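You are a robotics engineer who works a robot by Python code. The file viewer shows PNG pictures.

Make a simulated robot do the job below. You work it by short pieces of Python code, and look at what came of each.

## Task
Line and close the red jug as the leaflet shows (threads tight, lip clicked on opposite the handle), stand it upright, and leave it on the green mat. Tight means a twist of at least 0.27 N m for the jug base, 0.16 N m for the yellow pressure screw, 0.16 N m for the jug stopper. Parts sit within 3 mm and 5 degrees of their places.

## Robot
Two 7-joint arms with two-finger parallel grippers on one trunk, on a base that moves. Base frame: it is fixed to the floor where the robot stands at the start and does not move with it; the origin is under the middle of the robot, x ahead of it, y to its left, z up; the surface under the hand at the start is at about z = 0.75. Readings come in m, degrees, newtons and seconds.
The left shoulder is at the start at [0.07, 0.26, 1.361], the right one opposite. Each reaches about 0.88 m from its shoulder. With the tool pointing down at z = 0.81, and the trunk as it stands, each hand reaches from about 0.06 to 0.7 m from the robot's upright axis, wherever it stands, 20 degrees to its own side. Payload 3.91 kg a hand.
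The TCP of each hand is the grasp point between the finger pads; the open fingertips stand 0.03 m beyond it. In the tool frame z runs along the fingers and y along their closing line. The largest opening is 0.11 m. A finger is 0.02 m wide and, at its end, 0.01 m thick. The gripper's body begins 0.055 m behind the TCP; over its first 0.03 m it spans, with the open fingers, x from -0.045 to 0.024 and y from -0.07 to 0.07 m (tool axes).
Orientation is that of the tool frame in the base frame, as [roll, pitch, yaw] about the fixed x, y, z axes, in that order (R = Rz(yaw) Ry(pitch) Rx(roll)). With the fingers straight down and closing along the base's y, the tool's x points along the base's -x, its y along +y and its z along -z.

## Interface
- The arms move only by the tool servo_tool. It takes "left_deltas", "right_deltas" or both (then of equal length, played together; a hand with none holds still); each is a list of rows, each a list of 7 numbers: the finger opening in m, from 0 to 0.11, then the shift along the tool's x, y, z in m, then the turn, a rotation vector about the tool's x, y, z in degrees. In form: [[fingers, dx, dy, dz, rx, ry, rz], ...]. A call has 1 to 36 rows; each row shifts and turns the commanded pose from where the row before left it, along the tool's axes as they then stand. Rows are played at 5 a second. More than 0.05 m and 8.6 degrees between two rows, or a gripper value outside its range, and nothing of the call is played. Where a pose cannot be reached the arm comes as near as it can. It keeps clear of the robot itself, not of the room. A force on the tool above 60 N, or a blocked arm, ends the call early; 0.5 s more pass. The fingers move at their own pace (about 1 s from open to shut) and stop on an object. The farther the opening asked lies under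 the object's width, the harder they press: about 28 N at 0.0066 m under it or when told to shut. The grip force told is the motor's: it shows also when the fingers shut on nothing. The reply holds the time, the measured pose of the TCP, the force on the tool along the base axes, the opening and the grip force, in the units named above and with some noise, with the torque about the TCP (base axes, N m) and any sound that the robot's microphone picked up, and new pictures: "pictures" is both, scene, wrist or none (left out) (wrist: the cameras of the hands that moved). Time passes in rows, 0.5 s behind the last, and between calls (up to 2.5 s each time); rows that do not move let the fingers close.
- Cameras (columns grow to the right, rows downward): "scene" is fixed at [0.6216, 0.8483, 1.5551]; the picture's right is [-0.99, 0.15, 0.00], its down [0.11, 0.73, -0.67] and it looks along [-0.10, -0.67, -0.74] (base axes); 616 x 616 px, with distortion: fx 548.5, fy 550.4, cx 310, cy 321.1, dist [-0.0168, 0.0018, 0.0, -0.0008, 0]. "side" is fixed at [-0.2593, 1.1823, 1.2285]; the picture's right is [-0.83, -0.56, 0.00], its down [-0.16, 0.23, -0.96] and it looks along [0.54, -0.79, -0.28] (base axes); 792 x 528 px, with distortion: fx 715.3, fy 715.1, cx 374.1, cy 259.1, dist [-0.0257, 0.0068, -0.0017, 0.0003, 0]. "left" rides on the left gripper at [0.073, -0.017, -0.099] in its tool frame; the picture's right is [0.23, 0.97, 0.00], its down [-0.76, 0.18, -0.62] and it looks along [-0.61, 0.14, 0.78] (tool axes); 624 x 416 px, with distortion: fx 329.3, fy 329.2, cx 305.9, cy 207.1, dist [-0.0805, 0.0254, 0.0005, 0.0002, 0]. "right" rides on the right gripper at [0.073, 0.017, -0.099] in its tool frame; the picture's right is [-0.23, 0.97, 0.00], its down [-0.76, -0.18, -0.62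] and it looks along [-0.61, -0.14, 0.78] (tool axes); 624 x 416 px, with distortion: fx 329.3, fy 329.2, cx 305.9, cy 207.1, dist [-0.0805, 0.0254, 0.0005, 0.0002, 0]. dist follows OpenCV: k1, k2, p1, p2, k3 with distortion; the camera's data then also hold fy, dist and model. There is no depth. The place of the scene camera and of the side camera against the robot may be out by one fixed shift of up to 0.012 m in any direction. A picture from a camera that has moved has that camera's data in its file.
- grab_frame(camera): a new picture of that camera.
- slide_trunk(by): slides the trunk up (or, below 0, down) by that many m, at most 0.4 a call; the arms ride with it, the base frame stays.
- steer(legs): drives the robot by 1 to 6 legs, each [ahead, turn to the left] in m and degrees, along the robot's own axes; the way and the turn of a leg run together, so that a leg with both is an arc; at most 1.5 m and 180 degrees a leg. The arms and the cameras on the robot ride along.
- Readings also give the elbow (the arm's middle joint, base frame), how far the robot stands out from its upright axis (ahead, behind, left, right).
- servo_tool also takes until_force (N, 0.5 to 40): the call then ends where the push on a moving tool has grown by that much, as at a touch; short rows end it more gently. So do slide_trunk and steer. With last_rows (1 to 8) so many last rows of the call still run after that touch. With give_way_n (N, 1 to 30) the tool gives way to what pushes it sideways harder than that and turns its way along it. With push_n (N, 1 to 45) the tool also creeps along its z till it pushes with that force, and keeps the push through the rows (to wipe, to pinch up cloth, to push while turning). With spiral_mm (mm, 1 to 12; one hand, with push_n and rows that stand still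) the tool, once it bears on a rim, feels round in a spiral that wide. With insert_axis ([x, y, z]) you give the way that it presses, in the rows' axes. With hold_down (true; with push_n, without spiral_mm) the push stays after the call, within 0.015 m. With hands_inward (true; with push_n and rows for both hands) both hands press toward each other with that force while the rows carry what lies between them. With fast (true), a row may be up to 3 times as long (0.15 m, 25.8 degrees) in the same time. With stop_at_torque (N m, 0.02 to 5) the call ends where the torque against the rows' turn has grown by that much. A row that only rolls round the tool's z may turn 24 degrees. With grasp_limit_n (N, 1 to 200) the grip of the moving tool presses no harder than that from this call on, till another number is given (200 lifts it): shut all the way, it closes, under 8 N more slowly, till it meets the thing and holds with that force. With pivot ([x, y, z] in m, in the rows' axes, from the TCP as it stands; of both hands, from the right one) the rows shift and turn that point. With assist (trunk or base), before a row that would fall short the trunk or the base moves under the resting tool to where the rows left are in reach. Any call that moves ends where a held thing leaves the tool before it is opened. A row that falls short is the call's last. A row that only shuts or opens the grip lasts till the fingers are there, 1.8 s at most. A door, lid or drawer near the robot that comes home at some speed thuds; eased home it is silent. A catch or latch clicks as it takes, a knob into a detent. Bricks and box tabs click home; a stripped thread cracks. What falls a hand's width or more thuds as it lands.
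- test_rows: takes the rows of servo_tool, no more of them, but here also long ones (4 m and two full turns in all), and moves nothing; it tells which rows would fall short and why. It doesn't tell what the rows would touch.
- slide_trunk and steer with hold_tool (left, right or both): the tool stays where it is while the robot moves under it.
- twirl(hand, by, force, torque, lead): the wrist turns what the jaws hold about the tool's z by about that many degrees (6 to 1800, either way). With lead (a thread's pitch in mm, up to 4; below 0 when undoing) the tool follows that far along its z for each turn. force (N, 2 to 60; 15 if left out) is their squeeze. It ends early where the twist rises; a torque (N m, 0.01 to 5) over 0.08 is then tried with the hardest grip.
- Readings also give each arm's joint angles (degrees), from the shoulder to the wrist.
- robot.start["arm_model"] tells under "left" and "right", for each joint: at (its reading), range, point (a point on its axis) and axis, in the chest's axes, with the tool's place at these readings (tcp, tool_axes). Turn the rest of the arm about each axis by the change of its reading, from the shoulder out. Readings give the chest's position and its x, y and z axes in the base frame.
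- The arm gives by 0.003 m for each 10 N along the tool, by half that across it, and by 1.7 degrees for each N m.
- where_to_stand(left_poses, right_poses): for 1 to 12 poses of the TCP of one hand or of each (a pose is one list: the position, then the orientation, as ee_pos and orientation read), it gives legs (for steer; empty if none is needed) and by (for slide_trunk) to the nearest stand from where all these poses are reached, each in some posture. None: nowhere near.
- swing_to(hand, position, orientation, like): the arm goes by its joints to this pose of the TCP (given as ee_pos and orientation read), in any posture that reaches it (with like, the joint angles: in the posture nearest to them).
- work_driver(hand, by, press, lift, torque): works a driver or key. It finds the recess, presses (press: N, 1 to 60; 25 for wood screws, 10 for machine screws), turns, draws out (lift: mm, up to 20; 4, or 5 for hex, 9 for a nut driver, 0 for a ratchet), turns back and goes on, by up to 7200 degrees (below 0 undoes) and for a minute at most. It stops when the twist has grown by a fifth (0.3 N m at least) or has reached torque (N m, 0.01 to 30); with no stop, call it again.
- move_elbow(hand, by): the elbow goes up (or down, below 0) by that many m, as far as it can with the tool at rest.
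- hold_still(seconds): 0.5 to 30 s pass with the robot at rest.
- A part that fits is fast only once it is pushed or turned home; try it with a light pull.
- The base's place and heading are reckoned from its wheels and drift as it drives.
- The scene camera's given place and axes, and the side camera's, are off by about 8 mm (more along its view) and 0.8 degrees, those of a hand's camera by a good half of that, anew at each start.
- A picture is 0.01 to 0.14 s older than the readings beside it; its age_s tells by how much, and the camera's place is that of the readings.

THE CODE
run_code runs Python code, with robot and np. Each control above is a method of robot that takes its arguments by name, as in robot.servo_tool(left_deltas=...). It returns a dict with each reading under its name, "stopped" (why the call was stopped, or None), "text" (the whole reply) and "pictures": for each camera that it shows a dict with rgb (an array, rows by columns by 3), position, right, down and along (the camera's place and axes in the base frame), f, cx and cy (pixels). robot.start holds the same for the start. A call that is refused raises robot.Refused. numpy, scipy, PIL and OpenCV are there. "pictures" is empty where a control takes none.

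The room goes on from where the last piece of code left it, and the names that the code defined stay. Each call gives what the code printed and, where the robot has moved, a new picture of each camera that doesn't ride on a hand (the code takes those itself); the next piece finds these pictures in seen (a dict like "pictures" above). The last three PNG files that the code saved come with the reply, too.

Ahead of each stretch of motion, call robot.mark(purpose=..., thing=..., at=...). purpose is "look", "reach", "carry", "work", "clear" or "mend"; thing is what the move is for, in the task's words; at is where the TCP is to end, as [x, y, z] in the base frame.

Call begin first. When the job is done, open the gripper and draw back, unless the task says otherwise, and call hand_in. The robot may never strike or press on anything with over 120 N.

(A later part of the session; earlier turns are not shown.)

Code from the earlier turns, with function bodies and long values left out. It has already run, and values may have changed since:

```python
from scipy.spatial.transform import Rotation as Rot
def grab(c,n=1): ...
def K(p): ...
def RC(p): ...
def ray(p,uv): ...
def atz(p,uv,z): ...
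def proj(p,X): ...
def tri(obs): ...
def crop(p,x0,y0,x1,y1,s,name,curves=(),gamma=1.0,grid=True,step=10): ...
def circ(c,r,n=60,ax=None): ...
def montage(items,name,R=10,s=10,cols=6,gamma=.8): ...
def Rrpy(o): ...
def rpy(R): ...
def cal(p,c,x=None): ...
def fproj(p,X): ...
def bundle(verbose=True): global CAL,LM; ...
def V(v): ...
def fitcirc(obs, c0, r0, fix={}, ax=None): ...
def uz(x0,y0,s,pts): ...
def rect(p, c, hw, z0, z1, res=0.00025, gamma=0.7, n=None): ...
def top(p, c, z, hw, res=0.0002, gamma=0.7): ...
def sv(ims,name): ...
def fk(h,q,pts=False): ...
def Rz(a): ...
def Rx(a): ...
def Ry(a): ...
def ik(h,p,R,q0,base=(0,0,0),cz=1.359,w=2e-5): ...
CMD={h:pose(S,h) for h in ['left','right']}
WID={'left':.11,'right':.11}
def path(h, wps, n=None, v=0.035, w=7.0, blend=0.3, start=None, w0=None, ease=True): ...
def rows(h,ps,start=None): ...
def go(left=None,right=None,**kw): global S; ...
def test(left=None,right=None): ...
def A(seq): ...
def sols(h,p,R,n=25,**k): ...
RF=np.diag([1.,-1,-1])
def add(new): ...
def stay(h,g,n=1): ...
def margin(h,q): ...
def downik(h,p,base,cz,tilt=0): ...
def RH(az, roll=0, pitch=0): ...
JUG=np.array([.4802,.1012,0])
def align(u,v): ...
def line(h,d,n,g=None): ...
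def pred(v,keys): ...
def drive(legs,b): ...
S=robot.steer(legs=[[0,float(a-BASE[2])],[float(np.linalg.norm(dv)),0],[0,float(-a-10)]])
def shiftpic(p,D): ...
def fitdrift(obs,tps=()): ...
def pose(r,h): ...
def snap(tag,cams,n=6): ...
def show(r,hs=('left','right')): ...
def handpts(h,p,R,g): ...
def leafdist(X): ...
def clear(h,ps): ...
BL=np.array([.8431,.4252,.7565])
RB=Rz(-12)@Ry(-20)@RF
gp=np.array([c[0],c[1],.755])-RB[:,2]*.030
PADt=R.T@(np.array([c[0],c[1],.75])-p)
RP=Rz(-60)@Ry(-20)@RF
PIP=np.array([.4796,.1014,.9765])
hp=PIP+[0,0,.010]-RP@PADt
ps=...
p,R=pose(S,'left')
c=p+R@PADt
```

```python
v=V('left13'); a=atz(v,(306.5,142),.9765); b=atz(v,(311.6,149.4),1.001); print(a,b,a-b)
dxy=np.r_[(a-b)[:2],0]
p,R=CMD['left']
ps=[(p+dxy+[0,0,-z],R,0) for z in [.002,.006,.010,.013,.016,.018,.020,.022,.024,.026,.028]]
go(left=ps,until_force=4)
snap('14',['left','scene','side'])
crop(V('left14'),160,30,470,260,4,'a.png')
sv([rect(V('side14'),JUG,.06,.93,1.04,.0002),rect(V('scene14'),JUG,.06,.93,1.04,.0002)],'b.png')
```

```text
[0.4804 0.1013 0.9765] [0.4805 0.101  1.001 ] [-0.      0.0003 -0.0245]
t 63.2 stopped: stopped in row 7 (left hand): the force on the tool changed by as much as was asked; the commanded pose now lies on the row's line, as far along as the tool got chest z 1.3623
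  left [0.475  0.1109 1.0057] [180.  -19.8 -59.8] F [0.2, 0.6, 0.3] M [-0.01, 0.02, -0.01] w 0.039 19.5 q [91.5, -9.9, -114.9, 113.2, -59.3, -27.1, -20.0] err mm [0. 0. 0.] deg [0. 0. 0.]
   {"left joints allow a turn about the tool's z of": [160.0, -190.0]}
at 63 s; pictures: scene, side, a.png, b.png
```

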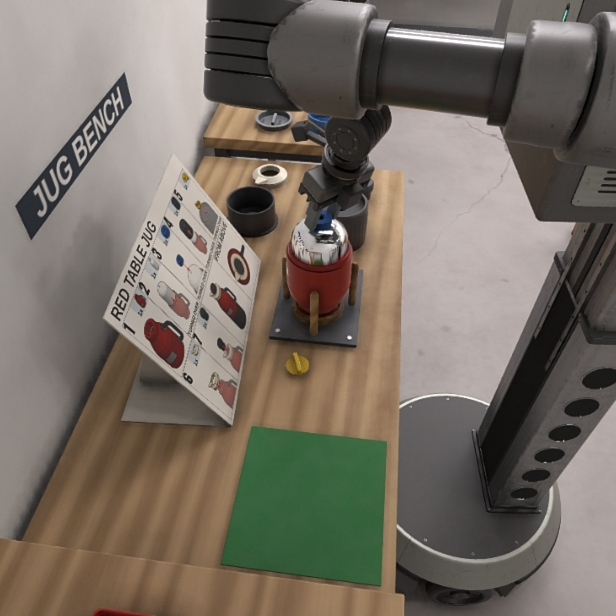

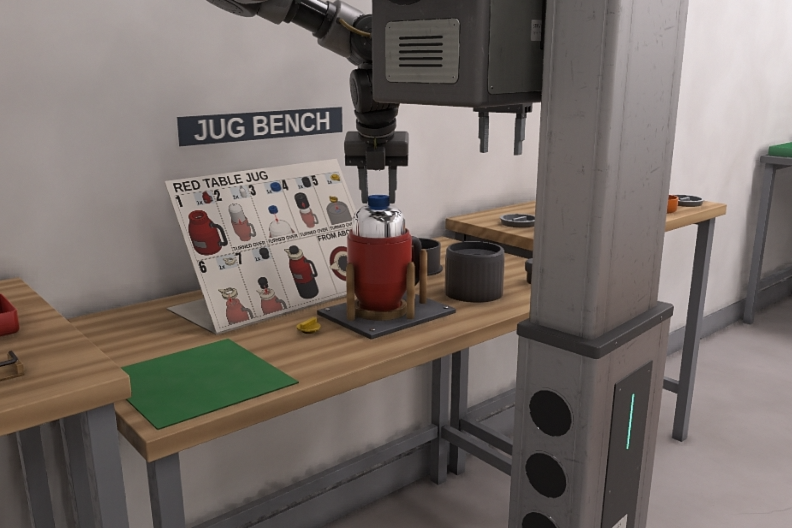

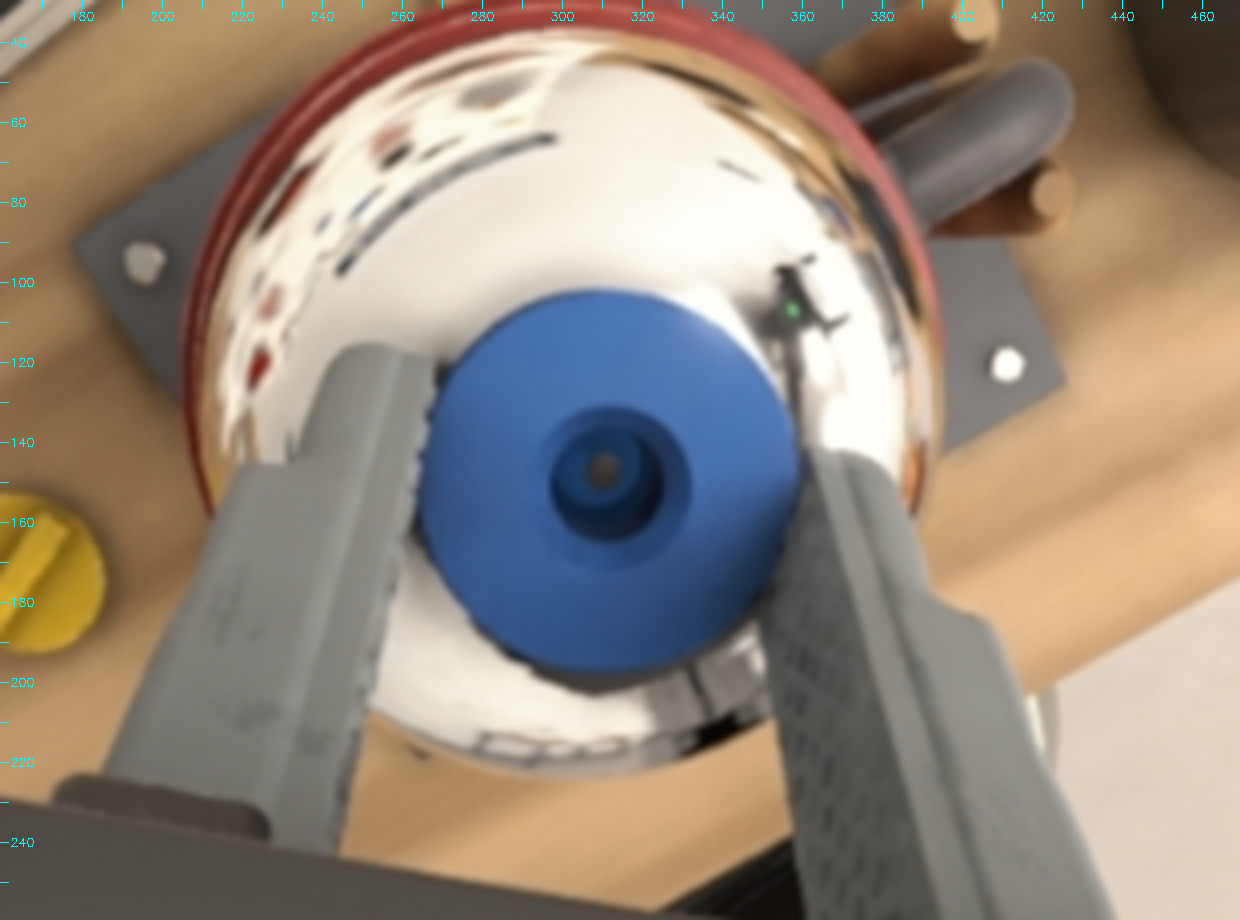

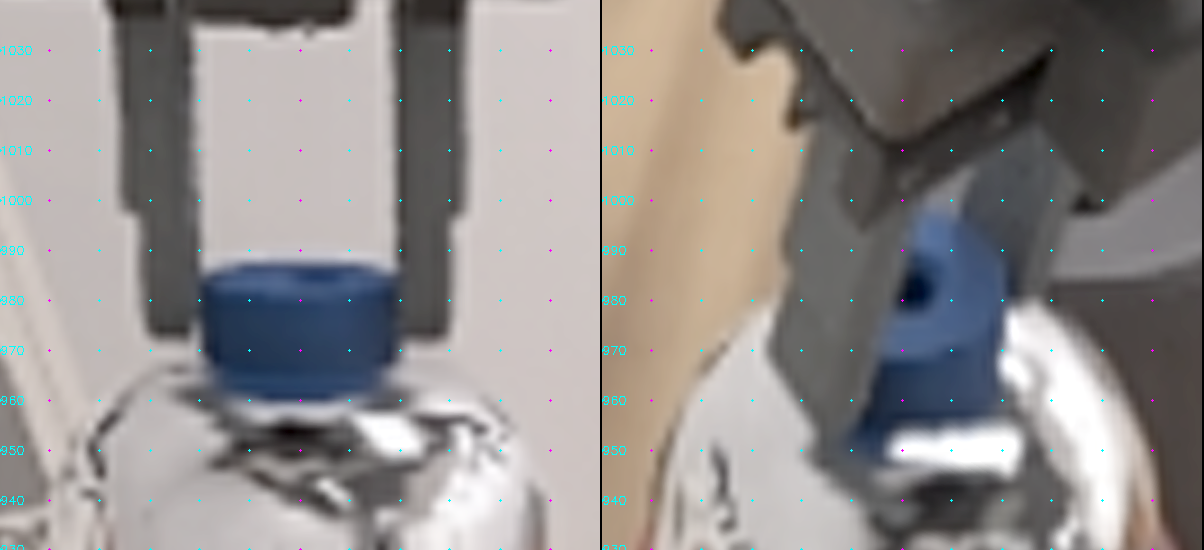

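```python
robot.mark(purpose='work',thing='blue pad',at=list(CMD['left'][0]-[0,0,.005]))
ax=[float(x) for x in CMD['left'][1].T@[0,0,-1]]
try:
    go(left=stay('left',0,8),push_n=13,insert_axis=ax)
except robot.Refused as e: print('refused',e)
print(S['text'][-500:])
snap('15',['left','side'])
crop(V('left15'),160,30,470,260,4,'a.png')
sv([rect(V('side14'),JUG,.06,.93,1.04,.0002),rect(V('side15'),JUG,.06,.93,1.04,.0002)],'b.png')
```

```text
t 65.0 stopped: None chest z 1.3614
  left [0.4748 0.1111 1.0055] [180.  -20.3 -59.8] F [1.2, 1.2, 13.7] M [-0.06, -0.06, 0.01] w 0.039 19.0 q [91.3, -9.9, -115.0, 113.1, -59.3, -27.6, -20.1] err mm [0. 0. 0.] deg [0. 0. 0.]
   {'left_mean force': [0.76, 0.74, 11.88], 'right_mean force': [-0.05, -0.1, 0.06], "left joints allow a turn about the tool's z of": [160.0, -200.0]}
: [-0.01, -0.01, 0.01]
right_width: 0.0656
right_finger_force: 0.0
right_joint angles: [105.8, 66.9, -118.3, 140.6, -76.4, -6.4, -118.6]
right_elbow: [0.2454, -0.3776, 1.3972]
left joints allow a turn about the tool's z of: [160.0, -200.0]
trunk travel left (down, up): [-0.872, 0.068]
robot x, y, heading: [0.1196, 0.2543, -10.7]
stands out: [0.51, 0.284, 0.326, 0.668]
chest position: [0.1196, 0.2529, 1.3614]
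chest axes: [[0.982, -0.1891, 0.0007], [0.1891, 0.982, -0.0002], [-0.0006, 0.0004, 1.0]]
at 65 s; pictures: scene, side, a.png, b.png
```

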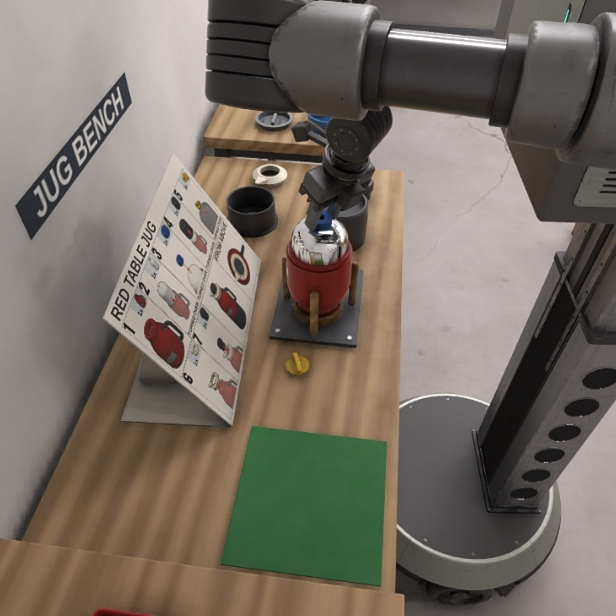

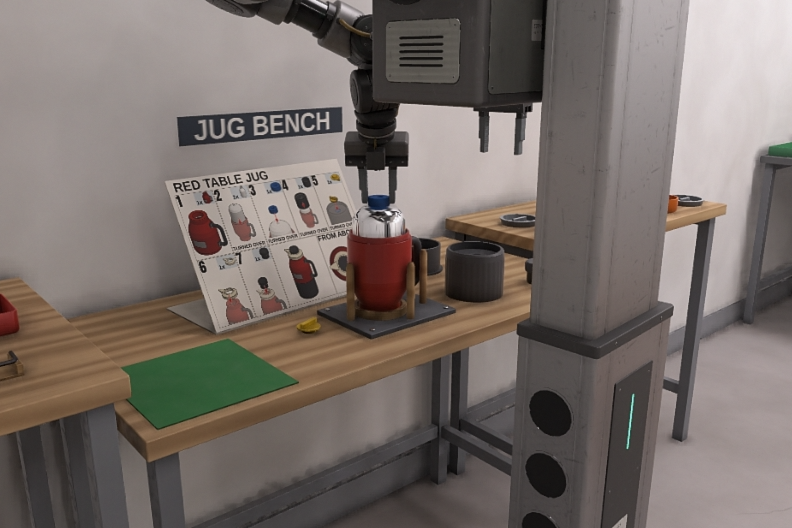

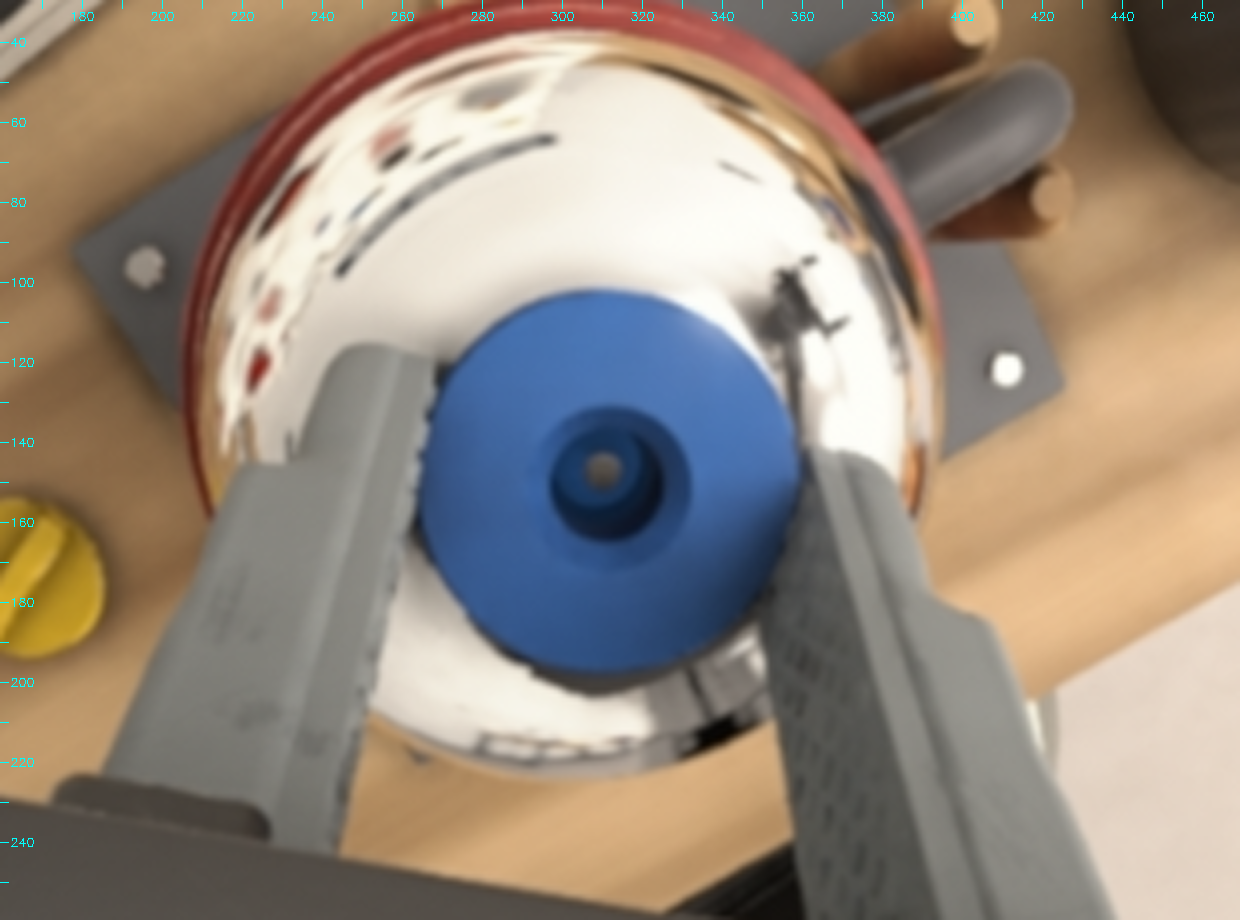

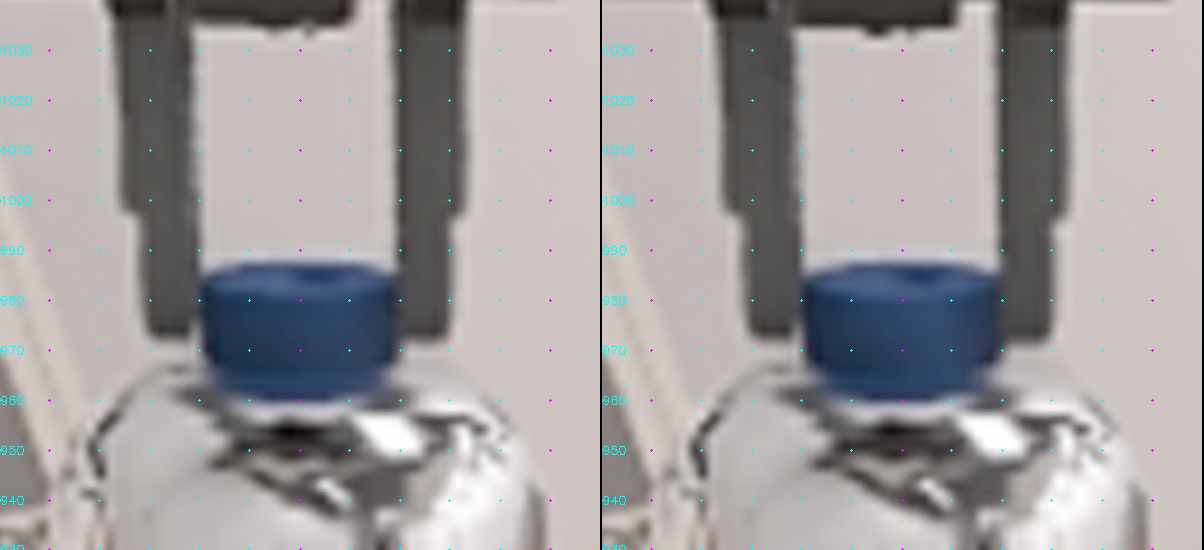

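```python
go(left=stay('left',0,5),push_n=22,insert_axis=ax,grasp_limit_n=200)
snap('16',['left','side','scene'],10)
crop(V('left16'),160,30,470,260,4,'a.png')
sv([rect(V('side9'),JUG,.04,.945,1.0,.00015,gamma=.6),rect(V('side16'),JUG,.04,.945,1.0,.00015,gamma=.6)],'b.png')
```

```text
t 66.2 stopped: None chest z 1.3613
  left [0.4746 0.1114 1.0054] [-179.8  -20.9  -59.8] F [1.3, -0.1, 20.8] M [-0.11, -0.06, 0.02] w 0.0387 27.5 q [91.1, -9.7, -115.1, 113.5, -59.1, -28.6, -20.1] err mm [0. 0. 0.] deg [0. 0. 0.]
   {'left_mean force': [0.87, 0.68, 19.28], 'right_mean force': [-0.06, 0.08, -0.07], "left joints allow a turn about the tool's z of": [160.0, -200.0]}
at 66 s; pictures: scene, side, a.png, b.png
```

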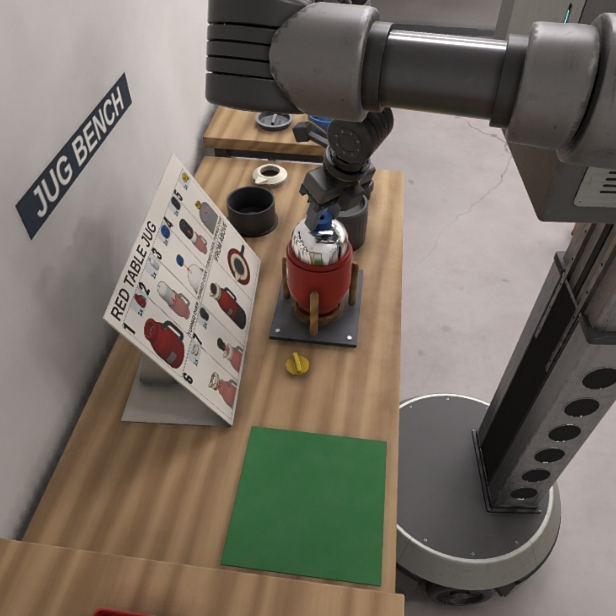

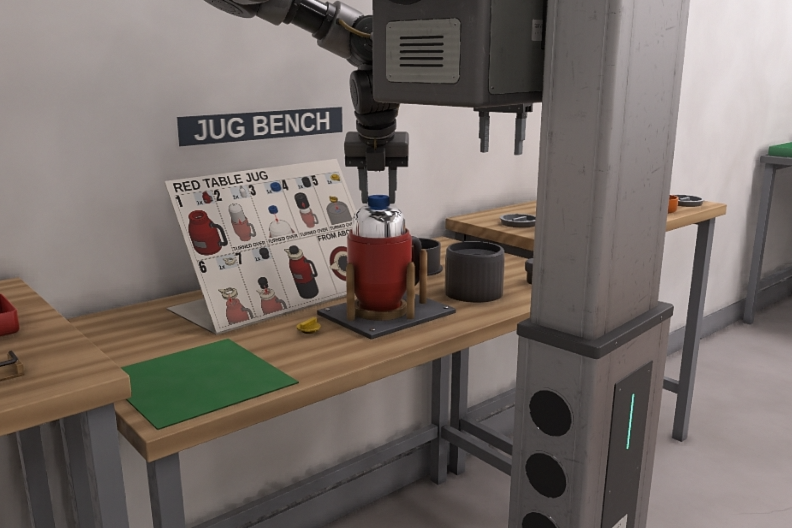

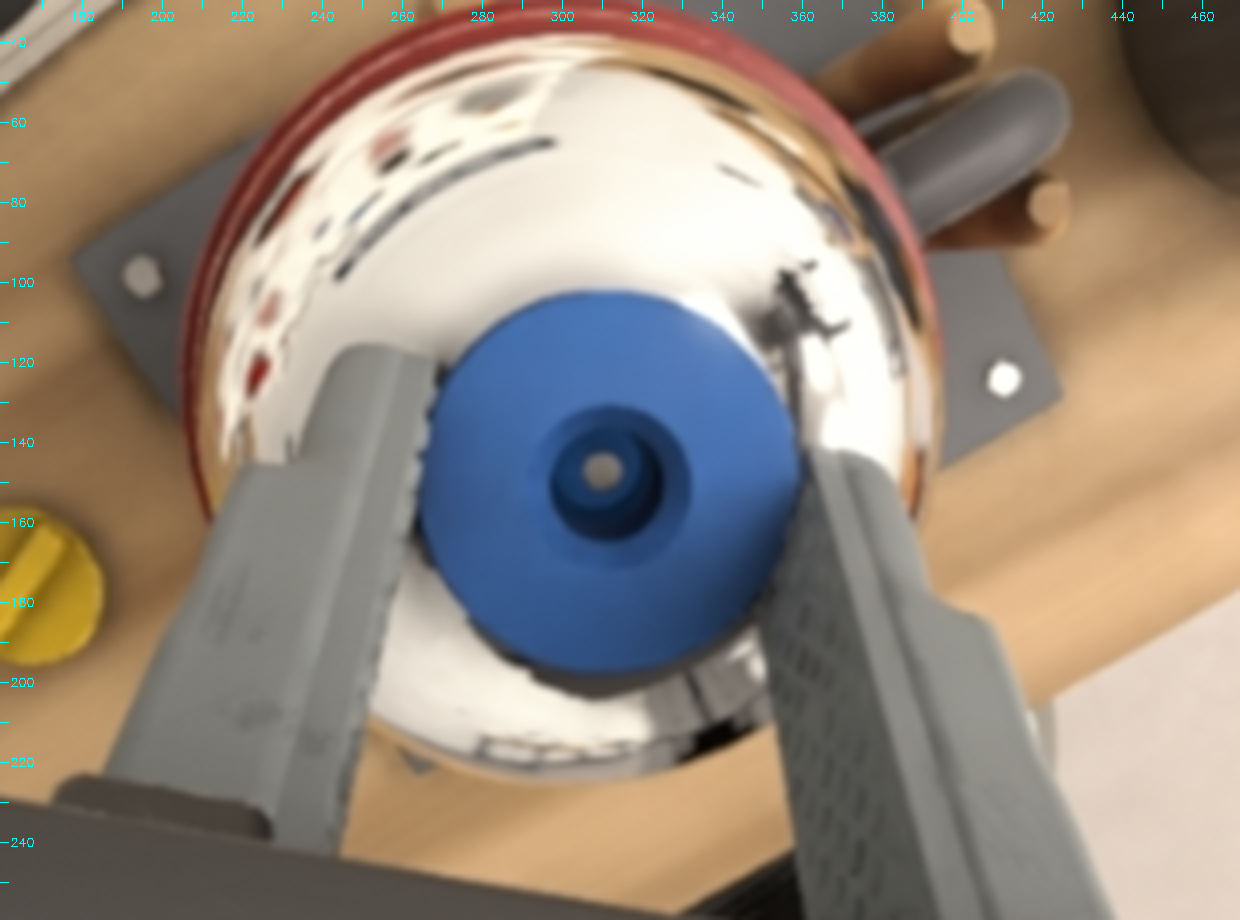

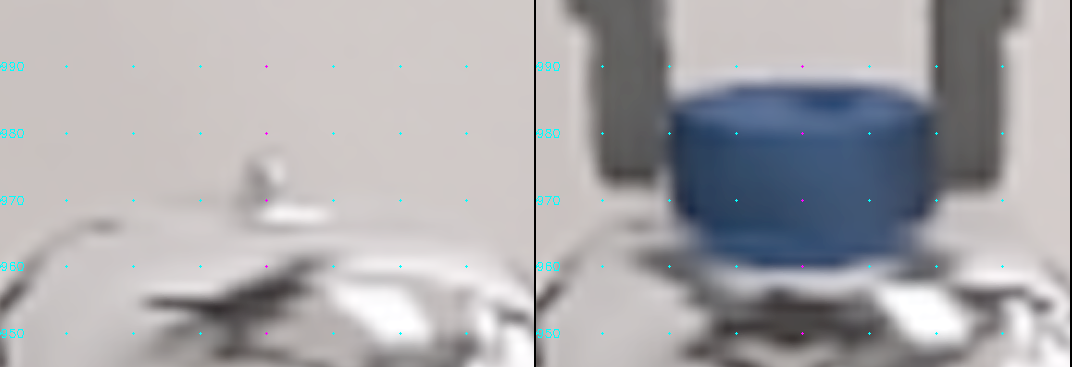

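```python
p,R=CMD['left']; R=RP; CMD['left']=(p-[0,0,.0055],RP)
ps0=[(p,R,0),(p,R,.06)]
LW=np.array([.50,.47,.91])
pl=ps0+path('left',[(p+[0,.005,.045],R,.065),((.49,.27,1.07),Rx(-50)@Rz(-10)@RF,.08),((.50,.40,1.0),Rx(-85)@Rz(30)@RF,.1),(LW,RH(-90,180),.11)],start=(p,R),w0=.06,w=7.5,v=.03)
BS=np.array([.3908,-.1243,0])
CMD['right']=pose(S,'right'); WID['right']=.0656
pr=stay('right',.0656,12)+path('right',[(BS+[0,0,.95],Rz(100)@RF,.0656),(BS+[0,0,.905],Rz(100)@RF,.0656)],v=.018)
print(len(pl),len(pr)); clear('left',pl); test(left=pl); test(right=pr)
q=np.array(S['left_joint angles']); B=(.122,.256,-10.7)
for p_,R_,g in pl[::3]+pl[-1:]:
    q,e=ik('left',p_,R_,q,B); print(q.round(0),round(e,3),Rz(B[2])@fk('left',q,True)[2][3]+[B[0],B[1],1.36])
```

```text
30 25
clearance leaflet, wall, table [0.1888 0.3078 0.049 ]
every row is in reach
every row is in reach
[  92.  -10. -115.  113.  -59.  -27.  -21.] 0.0 [0.5834 0.3391 1.3576]
[  95.   -9. -112.  116.  -61.  -24.  -18.] 0.0 [0.584  0.3423 1.3836]
[  93.    6. -109.  126.  -54.  -27.  -13.] 0.0 [0.6134 0.4382 1.3724]
[  86.   26. -106.  134.  -42.  -29.  -17.] 0.0 [0.6101 0.5692 1.3247]
[  75.   45. -104.  137.  -27.  -23.  -25.] 0.0 [0.5554 0.6919 1.2798]
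[  63.   60. -104.  131.  -10.   -3.  -32.] 0.0 [0.4825 0.77   1.2552]
[  51.   66. -105.  119.    5.   22.  -27.] 0.0 [0.4358 0.7994 1.2388]
[  41.   66. -103.  108.   15.   38.  -10.] 0.0 [0.4145 0.8032 1.2174]
[  35.   64. -100.   99.   18.   47.   12.] 0.0 [0.4037 0.7993 1.1976]
[ 27.  61. -93.  90.  19.  55.  33.] 0.0 [0.3887 0.793  1.1733]
[ 24.  60. -90.  86.  19.  58.  41.] 0.0 [0.3827 0.7901 1.1642]
at 66 s; pictures: scene, side
```

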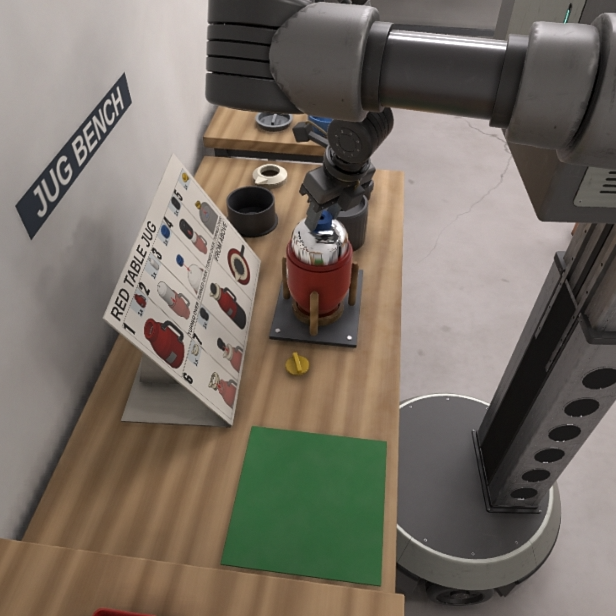

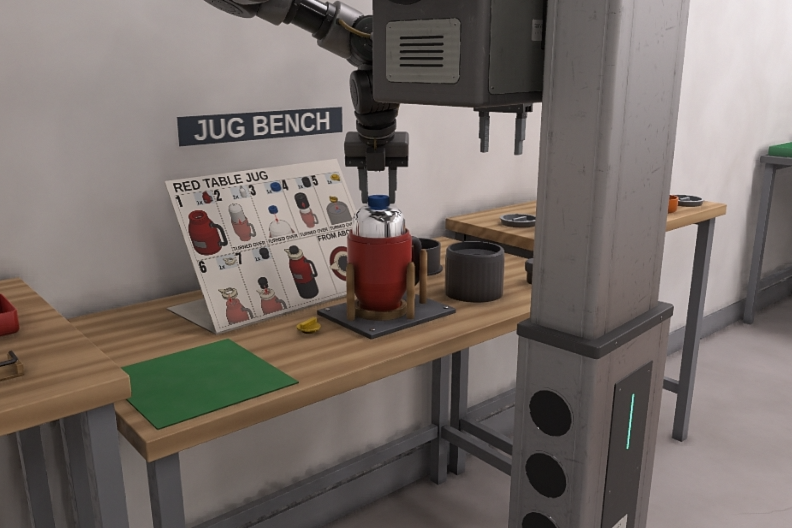

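```python
LW=np.array([.50,.46,.93])
pl=ps0+path('left',[(p+[0,.005,.045],R,.065),((.49,.27,1.07),Rx(-50)@Rz(-10)@RF,.08),((.50,.40,1.01),Rx(-85)@Rz(30)@RF,.1),(LW,RH(-90,180),.11)],start=(p,R),w0=.06,w=7.5,v=.03)
robot.mark(purpose='clear',thing='blue pad',at=list(LW))
go(left=pl,right=pr)
snap('17',['left','right','scene','side'])
crop(V('right17'),150,0,470,230,4,'a.png',[circ(BS+[0,0,.8495],.0522),circ(BS+[0,0,.833],.0522),circ(BS+[0,0,.833],.014)])
sv([rect(V('side17'),JUG,.07,.90,1.02,.00025),rect(V('left17'),JUG,.07,.90,1.02,.00025)],'b.png')
crop(V('left17'),0,0,624,416,2,'c.png',step=20);
```

```text
t 73.1 stopped: None chest z 1.3614
  left [0.5006 0.4591 0.9263] [173.7  89.8  83.8] F [-1.0, -0.3, 0.2] M [0.02, 0.01, 0.03] w 0.1091 0.0 q [26.9, 62.0, -93.8, 90.8, 20.5, 54.9, 41.0] err mm [ 0.6 -0.9 -3.7] deg [ 0.2 -0.   0.1]
  right [ 0.3917 -0.1264  0.9061] [-179.7   -0.   100.1] F [0.6, -0.4, 0.9] M [-0.01, 0.02, 0.02] w 0.0656 0.0 q [77.1, 49.3, -121.1, 123.5, -58.6, -28.5, -132.6] err mm [ 0.9 -2.1  1.1] deg [-0.1  0.3  0.1]
   {"left joints allow a turn about the tool's z of": [230.0, -180.0], "right joints allow a turn about the tool's z of": [300.0, -40.0]}
at 73 s; pictures: scene, side, a.png, b.png, c.png
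```

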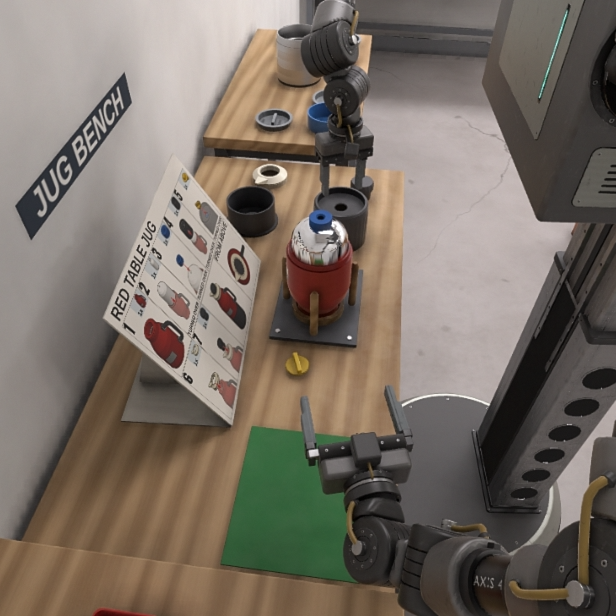

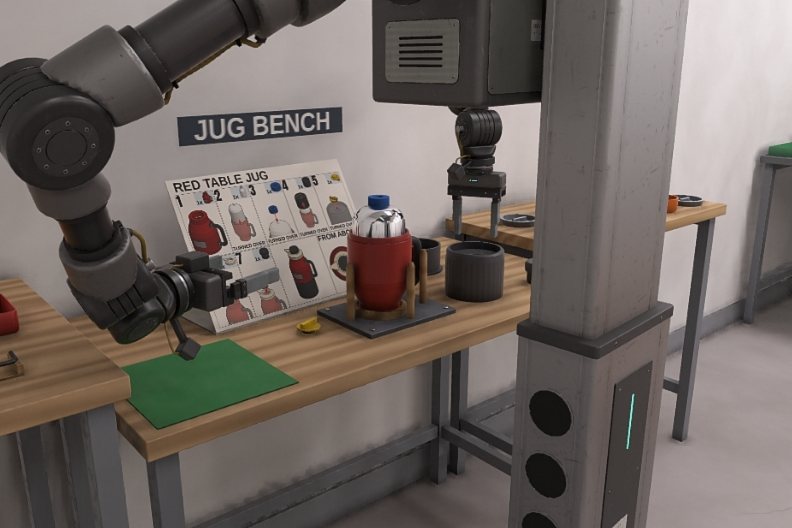

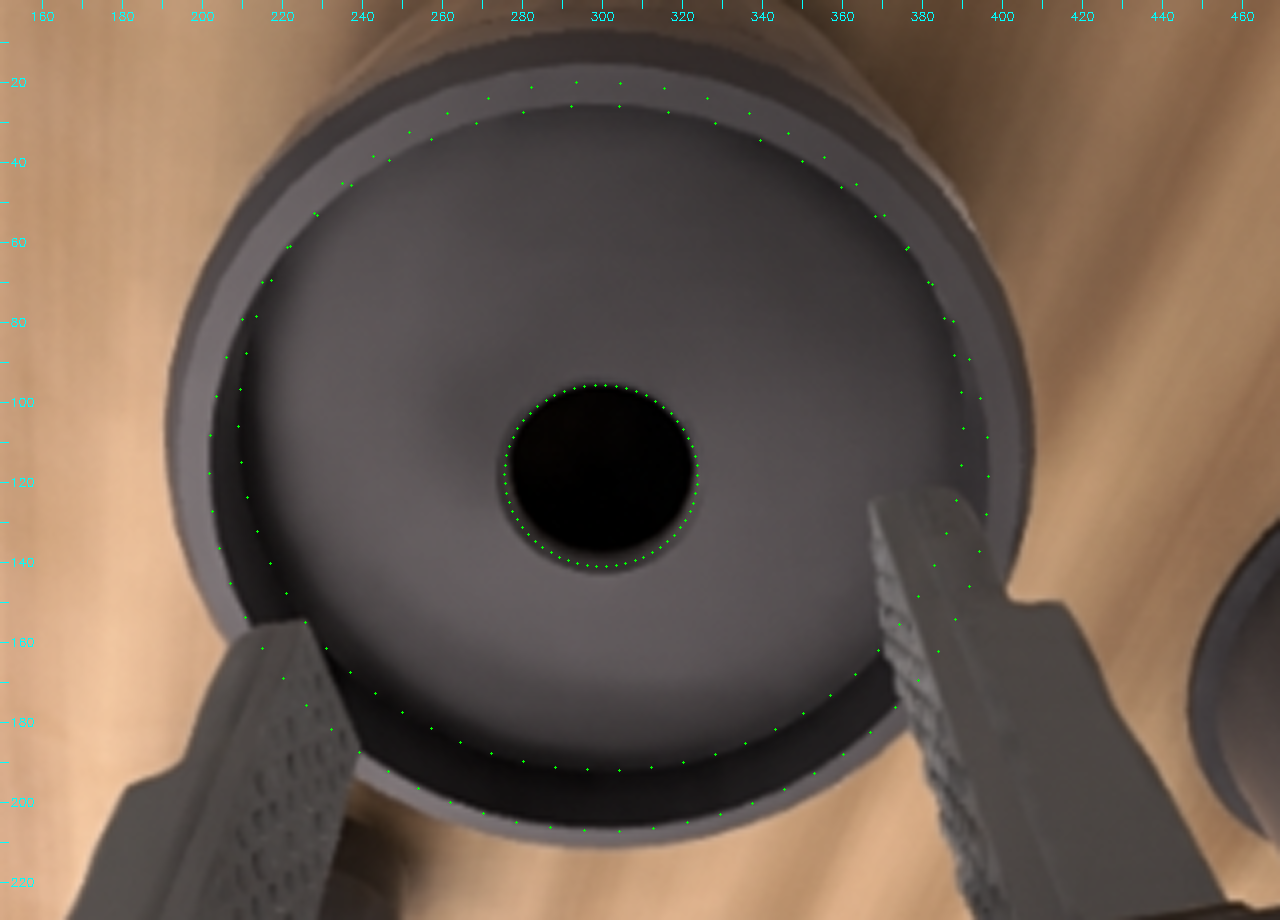

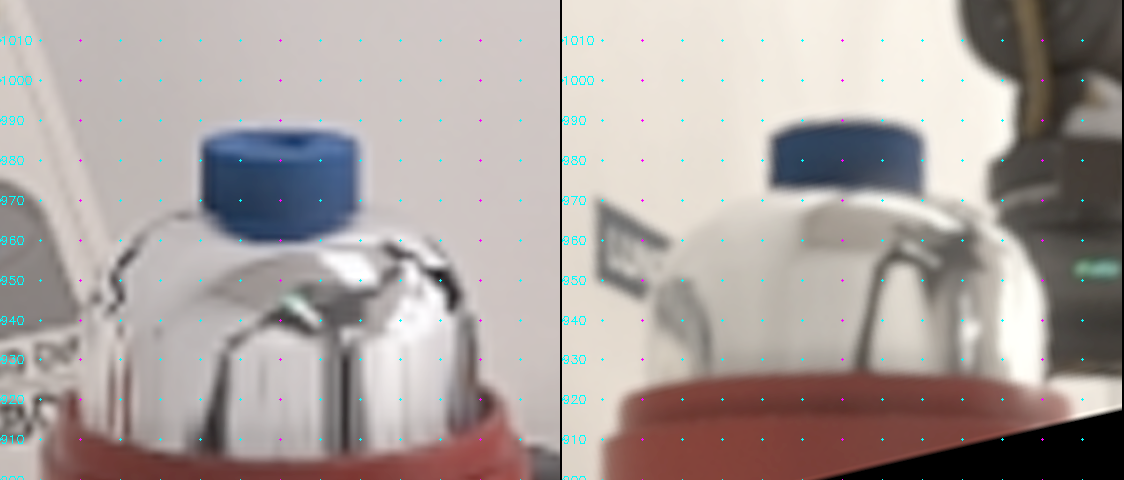

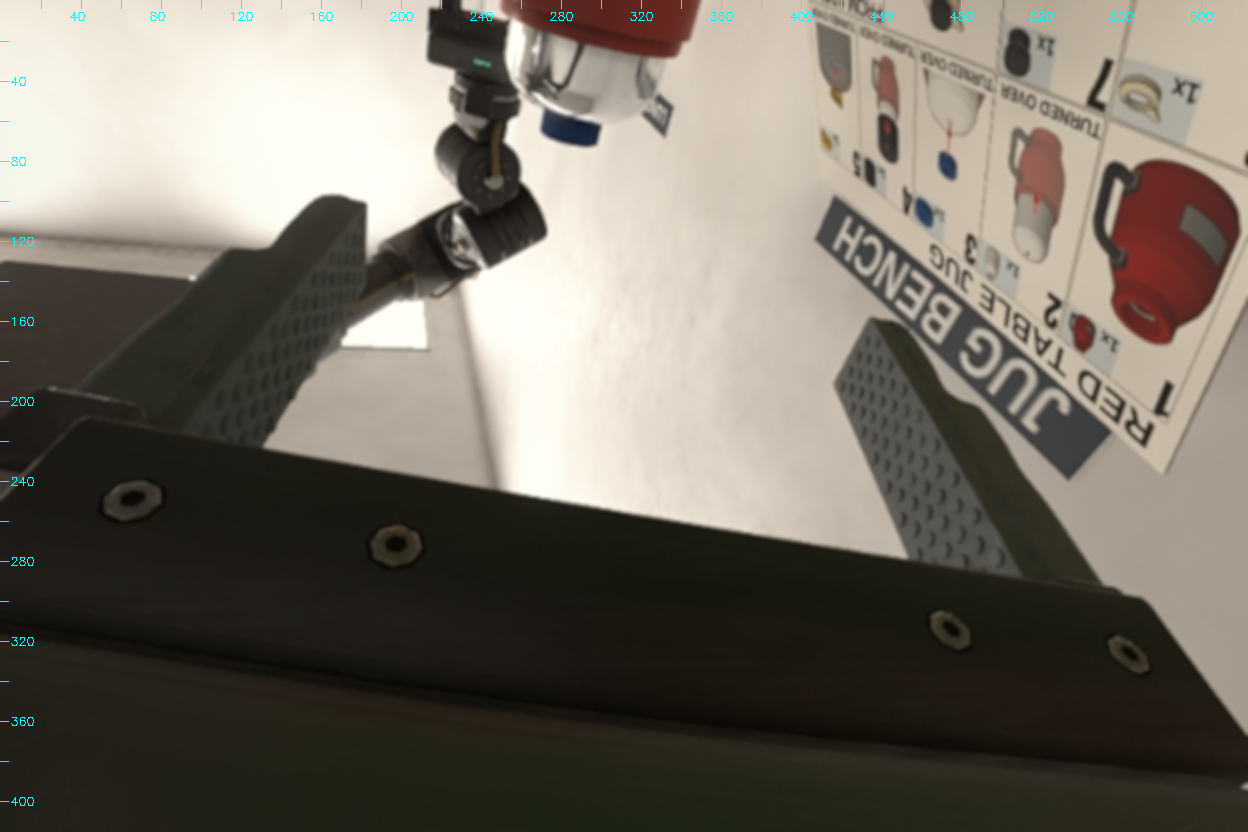

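```python
def sync(h,k=1.0):
    p,R=pose(S,h); CMD[h]=(CMD[h][0]+k*(p-CMD[h][0]),Rot.from_rotvec(k*Rot.from_matrix(R@CMD[h][1].T).as_rotvec()).as_matrix()@CMD[h][1])
sync('left');sync('right',.7)
robot.mark(purpose='reach',thing='jug base',at=list(BS+[0,0,.864]))
go(right=[(BS+[0,0,z],Rz(100)@RF,.070) for z in [.901,.896,.891,.886,.881,.876,.872,.868,.865,.863,.861,.859,.857]],until_force=3)
go(right=stay('right',.097,3),grasp_limit_n=200)
snap('18',['right','side'])
crop(V('right18'),130,0,490,280,3,'a.png',[circ(BS+[0,0,.8495],.0522),circ(BS+[0,0,.833],.014)]);
```

```text
t 76.2 stopped: stopped in row 13 (right hand): the force on the tool changed by as much as was asked; the commanded pose now lies on the row's line, as far along as the tool got chest z 1.3613
  right [ 0.3905 -0.1229  0.8621] [179.9   0.2 100. ] F [-0.2, 0.1, 0.5] M [0.01, -0.01, 0.01] w 0.0701 0.0 q [70.6, 47.8, -120.9, 117.1, -52.9, -31.2, -138.6] err mm [0. 0. 0.] deg [0. 0. 0.]
   {"right joints allow a turn about the tool's z of": [310.0, -30.0]}
t 81.7 stopped: None chest z 1.3614
  right [ 0.3907 -0.1229  0.8621] [179.9   0.2 100. ] F [1.0, -0.7, 0.6] M [-0.01, -0.01, -0.01] w 0.084 0.1 q [70.6, 47.8, -120.9, 117.0, -52.9, -31.2, -138.6] err mm [ 0.2 -0.   0. ] deg [0. 0. 0.]
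   {'left_mean force': [0.01, -0.15, -0.01], 'right_mean force': [0.32, -0.09, 0.24], "right joints allow a turn about the tool's z of": [310.0, -30.0]}
at 83 s; pictures: scene, side, a.png
```

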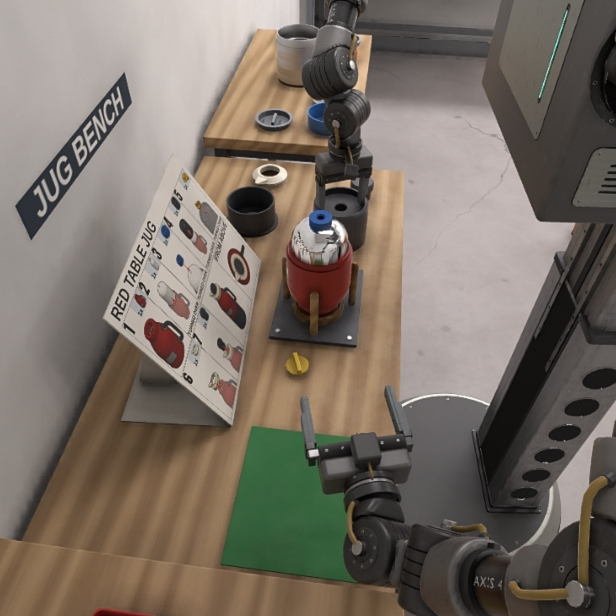

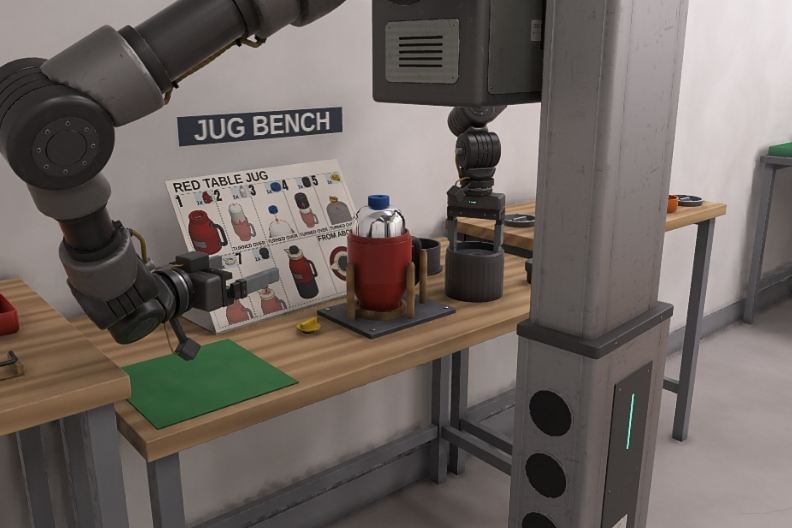

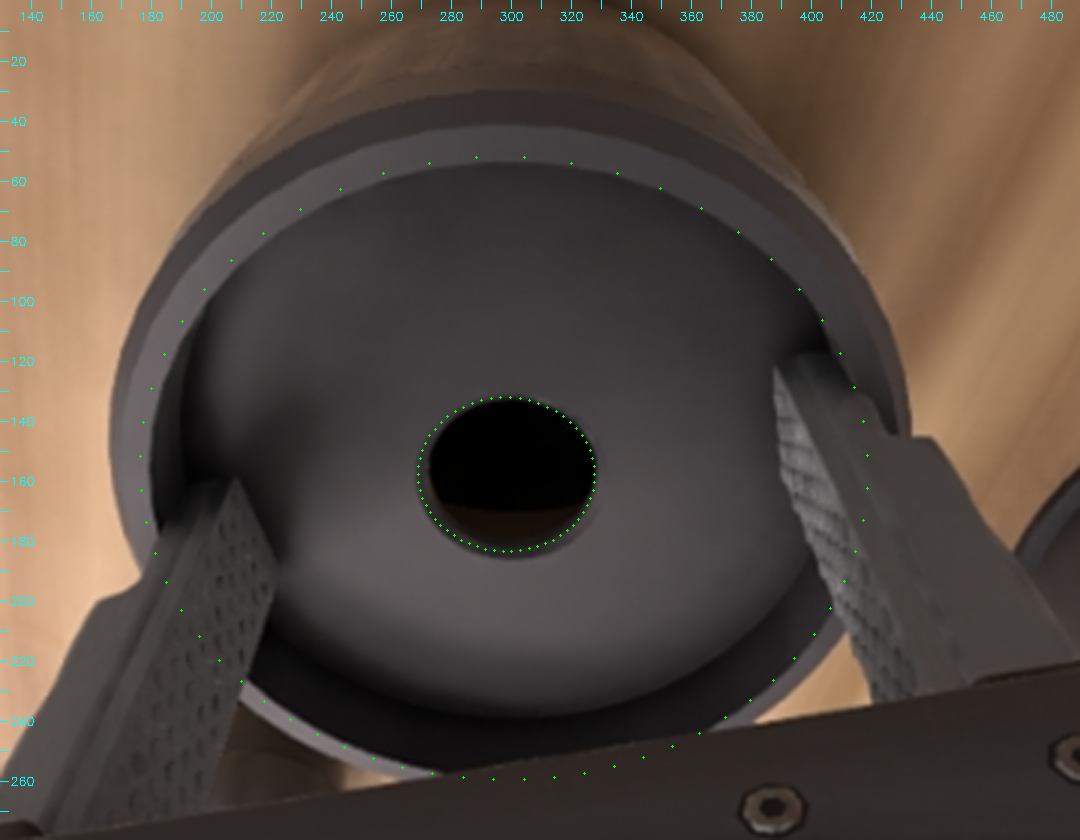

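```python
robot.mark(purpose='carry',thing='jug base',at=list(JUG+[0,0,1.025]))
WID['right']=.105
go(right=path('right',[(CMD['right'][0]+[0,0,.022],None,.105)],n=4))
snap('19',['right','side'])
sv([crop(V('right18'),130,0,490,280,2,None),crop(V('right19'),130,0,490,280,2,None)],'a.png')
sv([rect(V('side18'),BS,.07,.72,.92),rect(V('side19'),BS,.07,.72,.92)],'b.png')
pr=path('right',[((.415,-.10,1.04),Rz(125)@RF,None),((.44,-.04,1.128),Rz(140)@RF,None),(JUG+[0,0,1.128],Rz(165)@RF,None),(JUG+[0,0,1.085],Rz(165)@RF,None)],v=.028,blend=.35)
test(right=pr); print(len(pr))
for p,R,g in pr: print((p-JUG-[0,0,.112]).round(3),round(np.linalg.norm((p-JUG)[:2]),3))
```

```text
t 84.2 stopped: None chest z 1.3614
  right [ 0.3892 -0.1237  0.884 ] [179.7  -0.4 100.1] F [0.3, -0.1, -1.4] M [0.01, 0.02, 0.01] w 0.084 0.0 q [73.2, 49.2, -120.4, 120.6, -55.5, -30.3, -136.2] err mm [-1.3 -0.8 -0.1] deg [ 0.6 -0.1  0.1]
   {"right joints allow a turn about the tool's z of": [310.0, -40.0]}
every row is in reach
19
[-0.088 -0.223  0.781] 0.24
[-0.085 -0.22   0.799] 0.236
[-0.081 -0.216  0.825] 0.231
[-0.077 -0.212  0.852] 0.226
[-0.073 -0.209  0.878] 0.221
[-0.069 -0.204  0.904] 0.215
[-0.064 -0.196  0.929] 0.207
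[-0.058 -0.185  0.952] 0.194
[-0.052 -0.17   0.973] 0.178
[-0.046 -0.155  0.994] 0.162
[-0.04  -0.137  1.009] 0.142
[-0.033 -0.114  1.015] 0.119
[-0.025 -0.089  1.016] 0.092
[-0.018 -0.063  1.016] 0.065
[-0.011 -0.037  1.016] 0.038
[-0.003 -0.011  1.016] 0.012
[0.    0.    1.001] 0.0
[0.    0.    0.982] 0.0
[0.    0.    0.973] 0.0
at 86 s; pictures: scene, side, a.png, b.png
```

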